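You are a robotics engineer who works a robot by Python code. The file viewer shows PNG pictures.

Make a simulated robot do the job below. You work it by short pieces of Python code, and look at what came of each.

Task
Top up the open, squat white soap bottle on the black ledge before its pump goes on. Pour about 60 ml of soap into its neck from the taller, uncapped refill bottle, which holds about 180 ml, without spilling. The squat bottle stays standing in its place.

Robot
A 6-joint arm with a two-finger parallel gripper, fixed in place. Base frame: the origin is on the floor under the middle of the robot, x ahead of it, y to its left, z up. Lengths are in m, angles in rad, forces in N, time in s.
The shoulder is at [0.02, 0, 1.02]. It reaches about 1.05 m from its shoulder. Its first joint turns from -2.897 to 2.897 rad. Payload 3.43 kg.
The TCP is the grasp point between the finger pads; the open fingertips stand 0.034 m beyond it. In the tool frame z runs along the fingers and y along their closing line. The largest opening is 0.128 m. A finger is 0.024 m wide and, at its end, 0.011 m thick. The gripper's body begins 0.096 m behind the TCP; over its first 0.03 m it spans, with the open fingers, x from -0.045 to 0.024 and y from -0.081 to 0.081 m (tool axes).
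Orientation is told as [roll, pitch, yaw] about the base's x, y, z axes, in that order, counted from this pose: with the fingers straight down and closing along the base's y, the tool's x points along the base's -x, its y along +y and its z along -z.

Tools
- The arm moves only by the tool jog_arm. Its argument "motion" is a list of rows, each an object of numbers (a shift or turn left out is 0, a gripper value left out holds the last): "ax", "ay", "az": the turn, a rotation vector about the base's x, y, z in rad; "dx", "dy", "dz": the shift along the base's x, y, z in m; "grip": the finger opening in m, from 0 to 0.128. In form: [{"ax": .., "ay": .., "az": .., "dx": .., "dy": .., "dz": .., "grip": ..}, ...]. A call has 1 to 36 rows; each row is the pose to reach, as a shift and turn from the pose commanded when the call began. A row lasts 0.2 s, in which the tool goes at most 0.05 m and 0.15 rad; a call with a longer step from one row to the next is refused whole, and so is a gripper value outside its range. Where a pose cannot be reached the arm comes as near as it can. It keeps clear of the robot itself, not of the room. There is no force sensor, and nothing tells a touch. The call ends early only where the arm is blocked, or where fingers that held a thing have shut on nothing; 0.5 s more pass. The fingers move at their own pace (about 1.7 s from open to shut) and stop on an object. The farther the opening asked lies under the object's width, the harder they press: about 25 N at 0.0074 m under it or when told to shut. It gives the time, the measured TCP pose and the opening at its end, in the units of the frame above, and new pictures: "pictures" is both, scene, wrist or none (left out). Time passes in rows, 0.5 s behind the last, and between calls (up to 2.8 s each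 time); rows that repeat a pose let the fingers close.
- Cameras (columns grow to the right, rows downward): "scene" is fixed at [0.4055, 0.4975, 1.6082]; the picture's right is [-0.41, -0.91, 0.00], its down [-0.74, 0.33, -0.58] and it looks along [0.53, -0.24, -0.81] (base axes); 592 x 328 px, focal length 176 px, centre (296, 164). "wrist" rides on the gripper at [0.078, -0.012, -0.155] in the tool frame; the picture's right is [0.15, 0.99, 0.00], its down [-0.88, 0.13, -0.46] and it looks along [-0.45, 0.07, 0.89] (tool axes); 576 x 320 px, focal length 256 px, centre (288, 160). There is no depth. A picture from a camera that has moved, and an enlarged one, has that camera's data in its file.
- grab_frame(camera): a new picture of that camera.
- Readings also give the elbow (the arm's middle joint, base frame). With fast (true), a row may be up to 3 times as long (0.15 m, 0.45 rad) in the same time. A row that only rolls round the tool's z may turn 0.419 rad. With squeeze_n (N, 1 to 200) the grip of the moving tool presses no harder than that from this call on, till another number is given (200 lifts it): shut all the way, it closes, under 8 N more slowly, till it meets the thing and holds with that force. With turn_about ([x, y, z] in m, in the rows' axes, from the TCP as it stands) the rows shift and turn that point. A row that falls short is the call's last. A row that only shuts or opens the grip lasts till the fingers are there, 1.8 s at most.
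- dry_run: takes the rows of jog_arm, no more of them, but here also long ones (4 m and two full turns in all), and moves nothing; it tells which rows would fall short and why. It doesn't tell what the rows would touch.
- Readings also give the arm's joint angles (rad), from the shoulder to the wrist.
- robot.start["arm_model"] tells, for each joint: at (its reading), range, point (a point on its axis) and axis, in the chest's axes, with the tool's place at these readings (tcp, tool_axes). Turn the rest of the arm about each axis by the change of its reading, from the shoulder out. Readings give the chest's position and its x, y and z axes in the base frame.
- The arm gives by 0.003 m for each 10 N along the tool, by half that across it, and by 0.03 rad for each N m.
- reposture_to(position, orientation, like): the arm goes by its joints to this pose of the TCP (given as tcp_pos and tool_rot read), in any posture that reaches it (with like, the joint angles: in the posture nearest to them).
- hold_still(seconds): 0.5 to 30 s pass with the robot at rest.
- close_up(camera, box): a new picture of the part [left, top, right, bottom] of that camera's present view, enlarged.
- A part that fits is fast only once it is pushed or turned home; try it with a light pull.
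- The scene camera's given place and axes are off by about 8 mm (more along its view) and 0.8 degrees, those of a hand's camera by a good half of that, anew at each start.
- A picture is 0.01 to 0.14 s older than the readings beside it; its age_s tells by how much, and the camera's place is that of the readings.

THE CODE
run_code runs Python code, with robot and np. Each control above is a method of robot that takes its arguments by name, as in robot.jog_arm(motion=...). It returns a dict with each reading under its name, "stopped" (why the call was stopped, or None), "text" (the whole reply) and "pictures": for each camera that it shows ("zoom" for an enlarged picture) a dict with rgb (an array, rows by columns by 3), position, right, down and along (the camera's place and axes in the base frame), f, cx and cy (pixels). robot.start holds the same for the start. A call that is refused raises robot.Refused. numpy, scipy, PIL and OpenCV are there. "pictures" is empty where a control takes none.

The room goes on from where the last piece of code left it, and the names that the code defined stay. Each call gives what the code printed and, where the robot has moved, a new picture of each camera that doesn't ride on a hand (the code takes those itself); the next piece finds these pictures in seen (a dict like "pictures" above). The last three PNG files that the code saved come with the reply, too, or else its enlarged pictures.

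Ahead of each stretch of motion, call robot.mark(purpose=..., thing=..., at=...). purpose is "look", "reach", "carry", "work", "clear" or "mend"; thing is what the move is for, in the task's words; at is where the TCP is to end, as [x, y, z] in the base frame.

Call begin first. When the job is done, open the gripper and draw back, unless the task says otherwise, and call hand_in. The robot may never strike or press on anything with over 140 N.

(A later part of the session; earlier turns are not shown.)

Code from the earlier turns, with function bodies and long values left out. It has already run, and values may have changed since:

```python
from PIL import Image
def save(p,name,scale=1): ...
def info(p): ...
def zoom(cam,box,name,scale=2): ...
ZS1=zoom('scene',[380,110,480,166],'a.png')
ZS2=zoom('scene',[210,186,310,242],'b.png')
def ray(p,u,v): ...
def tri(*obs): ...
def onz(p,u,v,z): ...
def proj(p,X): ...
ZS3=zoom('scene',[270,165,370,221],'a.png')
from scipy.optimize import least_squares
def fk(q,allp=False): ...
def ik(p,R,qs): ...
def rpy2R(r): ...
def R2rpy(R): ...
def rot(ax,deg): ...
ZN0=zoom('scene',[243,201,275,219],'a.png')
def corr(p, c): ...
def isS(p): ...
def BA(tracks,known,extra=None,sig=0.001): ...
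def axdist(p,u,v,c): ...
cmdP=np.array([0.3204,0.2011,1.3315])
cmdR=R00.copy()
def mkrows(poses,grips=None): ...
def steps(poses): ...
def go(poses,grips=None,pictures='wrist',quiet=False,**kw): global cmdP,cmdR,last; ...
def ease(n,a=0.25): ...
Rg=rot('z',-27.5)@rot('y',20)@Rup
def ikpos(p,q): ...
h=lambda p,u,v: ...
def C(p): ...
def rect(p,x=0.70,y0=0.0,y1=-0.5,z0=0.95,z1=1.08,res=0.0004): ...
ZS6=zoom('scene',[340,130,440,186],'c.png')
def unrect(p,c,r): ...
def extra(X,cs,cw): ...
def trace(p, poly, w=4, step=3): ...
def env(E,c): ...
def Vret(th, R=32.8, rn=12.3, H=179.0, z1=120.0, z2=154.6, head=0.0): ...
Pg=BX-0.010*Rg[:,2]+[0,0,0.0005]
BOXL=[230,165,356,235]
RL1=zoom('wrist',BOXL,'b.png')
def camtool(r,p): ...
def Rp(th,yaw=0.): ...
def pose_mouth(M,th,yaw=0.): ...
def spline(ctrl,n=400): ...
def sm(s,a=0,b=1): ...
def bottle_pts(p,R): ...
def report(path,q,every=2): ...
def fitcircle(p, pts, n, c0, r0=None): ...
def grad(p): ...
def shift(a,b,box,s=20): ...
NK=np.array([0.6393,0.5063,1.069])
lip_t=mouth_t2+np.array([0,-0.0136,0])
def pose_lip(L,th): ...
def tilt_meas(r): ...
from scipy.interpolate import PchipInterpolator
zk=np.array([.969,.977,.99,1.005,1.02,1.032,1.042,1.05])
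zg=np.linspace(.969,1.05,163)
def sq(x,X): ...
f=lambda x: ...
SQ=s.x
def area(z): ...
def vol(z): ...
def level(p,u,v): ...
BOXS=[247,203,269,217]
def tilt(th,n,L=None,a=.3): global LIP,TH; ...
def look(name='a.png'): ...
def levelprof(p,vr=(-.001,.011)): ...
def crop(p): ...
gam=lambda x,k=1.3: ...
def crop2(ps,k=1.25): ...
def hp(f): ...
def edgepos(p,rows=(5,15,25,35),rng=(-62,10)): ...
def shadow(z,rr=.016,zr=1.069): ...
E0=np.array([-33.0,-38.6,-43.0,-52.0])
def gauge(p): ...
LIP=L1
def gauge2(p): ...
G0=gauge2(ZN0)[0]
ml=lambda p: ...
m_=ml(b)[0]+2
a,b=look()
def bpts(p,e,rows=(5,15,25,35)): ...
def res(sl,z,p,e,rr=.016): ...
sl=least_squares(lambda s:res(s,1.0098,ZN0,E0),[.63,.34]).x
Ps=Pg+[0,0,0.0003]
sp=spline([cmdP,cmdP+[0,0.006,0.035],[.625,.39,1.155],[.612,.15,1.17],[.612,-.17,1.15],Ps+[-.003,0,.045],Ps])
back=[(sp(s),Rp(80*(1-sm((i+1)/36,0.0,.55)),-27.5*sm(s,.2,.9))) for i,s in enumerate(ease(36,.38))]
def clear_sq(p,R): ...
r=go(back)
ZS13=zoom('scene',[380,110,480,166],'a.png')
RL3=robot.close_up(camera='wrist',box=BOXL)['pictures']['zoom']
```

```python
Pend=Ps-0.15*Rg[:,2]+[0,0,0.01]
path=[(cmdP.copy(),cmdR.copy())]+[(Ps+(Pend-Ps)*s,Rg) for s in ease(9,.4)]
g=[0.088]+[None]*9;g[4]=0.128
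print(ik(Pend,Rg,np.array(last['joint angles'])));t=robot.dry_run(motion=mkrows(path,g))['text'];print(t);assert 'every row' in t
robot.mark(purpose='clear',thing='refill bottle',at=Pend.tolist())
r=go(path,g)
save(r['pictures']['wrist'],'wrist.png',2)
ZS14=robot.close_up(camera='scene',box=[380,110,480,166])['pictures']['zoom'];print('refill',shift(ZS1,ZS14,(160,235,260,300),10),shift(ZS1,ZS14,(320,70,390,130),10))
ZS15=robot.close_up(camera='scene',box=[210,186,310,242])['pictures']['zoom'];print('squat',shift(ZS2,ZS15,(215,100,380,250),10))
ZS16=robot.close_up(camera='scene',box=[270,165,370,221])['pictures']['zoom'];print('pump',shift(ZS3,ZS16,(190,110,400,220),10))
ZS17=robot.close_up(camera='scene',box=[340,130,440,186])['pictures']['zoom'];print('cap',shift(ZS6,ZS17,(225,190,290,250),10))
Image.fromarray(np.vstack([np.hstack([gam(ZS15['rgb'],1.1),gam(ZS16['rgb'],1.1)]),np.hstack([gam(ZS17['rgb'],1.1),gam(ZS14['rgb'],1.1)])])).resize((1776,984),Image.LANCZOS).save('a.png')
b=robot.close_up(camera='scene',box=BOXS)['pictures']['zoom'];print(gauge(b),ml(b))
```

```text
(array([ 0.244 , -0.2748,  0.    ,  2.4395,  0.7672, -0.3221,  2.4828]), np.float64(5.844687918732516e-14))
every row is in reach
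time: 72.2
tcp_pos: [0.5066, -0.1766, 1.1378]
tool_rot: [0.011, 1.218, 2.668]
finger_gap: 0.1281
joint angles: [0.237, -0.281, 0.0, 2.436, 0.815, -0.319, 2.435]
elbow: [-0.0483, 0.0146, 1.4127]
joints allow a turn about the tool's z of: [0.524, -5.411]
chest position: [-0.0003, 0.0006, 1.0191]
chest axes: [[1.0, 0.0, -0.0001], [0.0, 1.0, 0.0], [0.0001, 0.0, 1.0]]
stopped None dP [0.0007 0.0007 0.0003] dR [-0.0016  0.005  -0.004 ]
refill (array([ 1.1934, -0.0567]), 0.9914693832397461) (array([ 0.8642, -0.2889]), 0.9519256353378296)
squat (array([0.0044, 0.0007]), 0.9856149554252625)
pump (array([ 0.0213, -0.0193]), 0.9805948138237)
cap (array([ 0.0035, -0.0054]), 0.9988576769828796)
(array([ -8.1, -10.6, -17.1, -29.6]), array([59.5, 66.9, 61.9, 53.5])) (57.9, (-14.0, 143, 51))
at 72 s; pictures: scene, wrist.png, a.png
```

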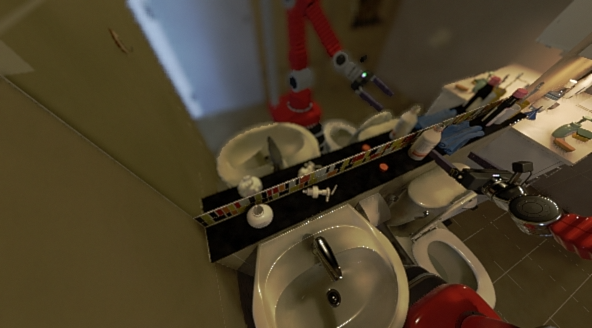

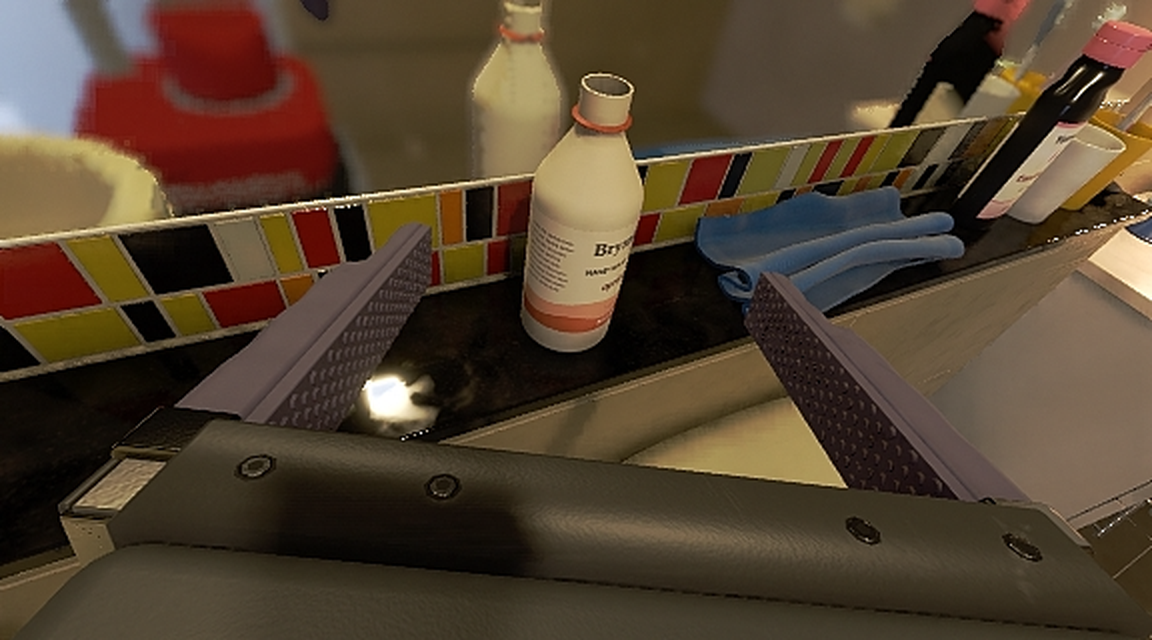

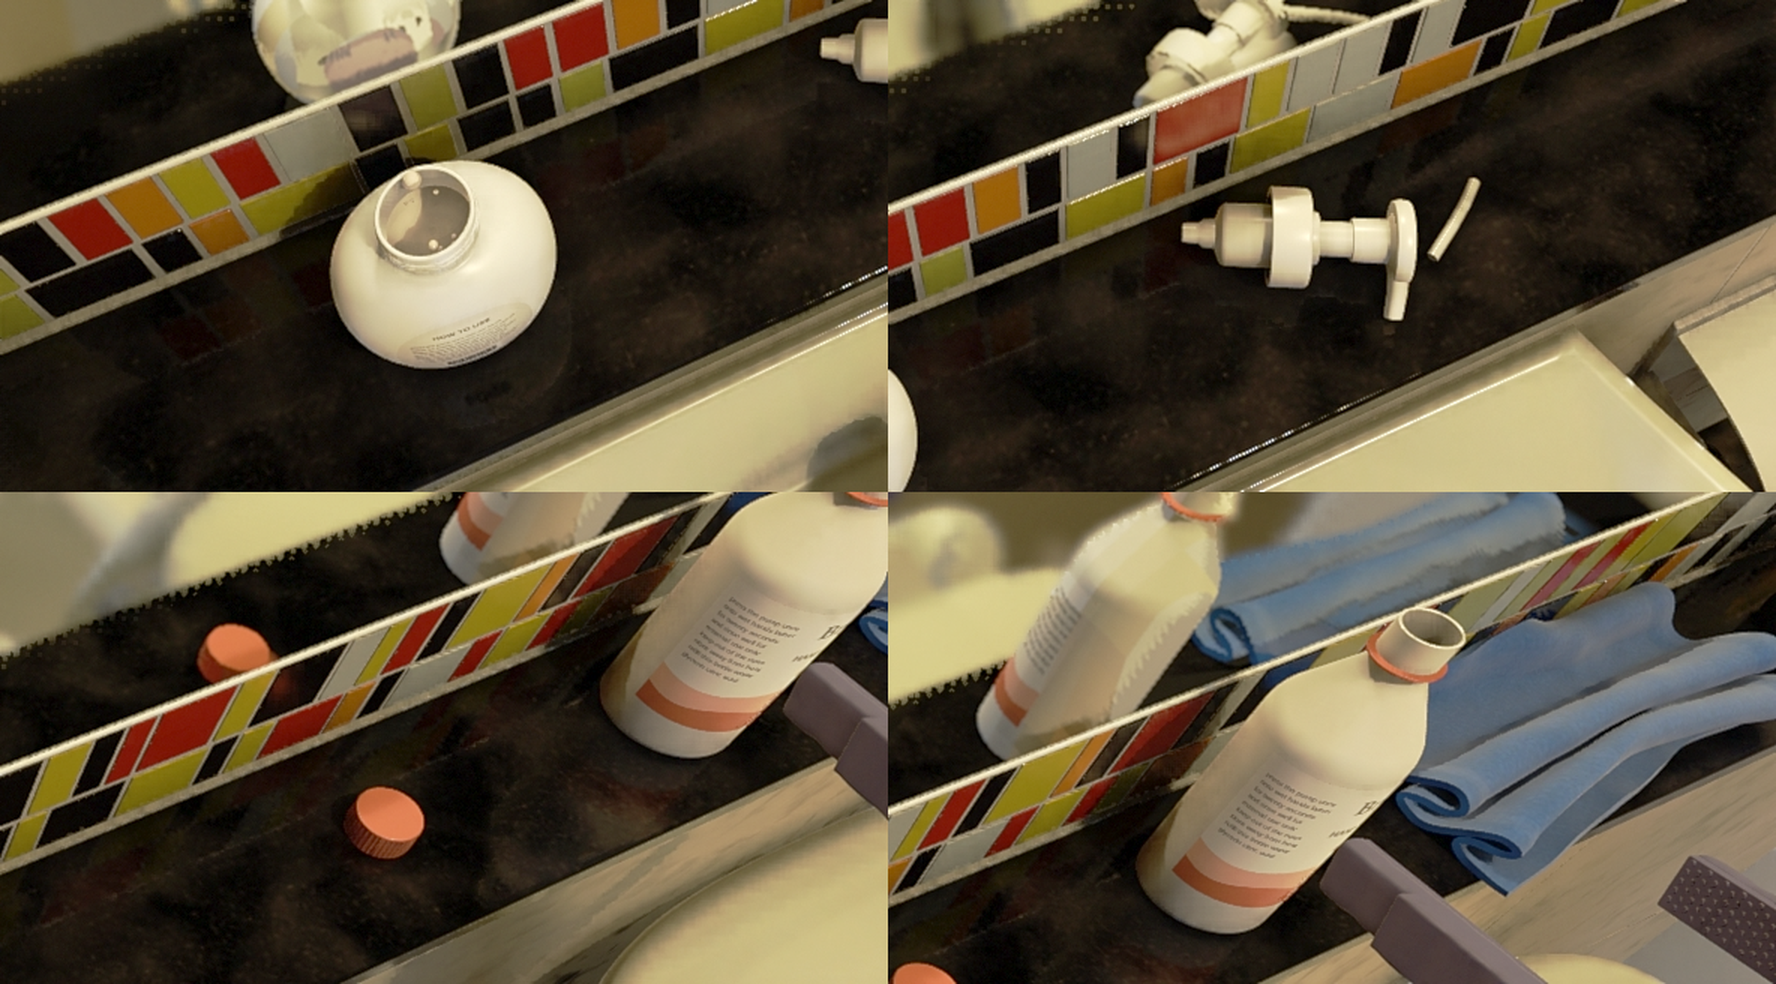

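Request:
hand_in()

```text
Handed in.
```

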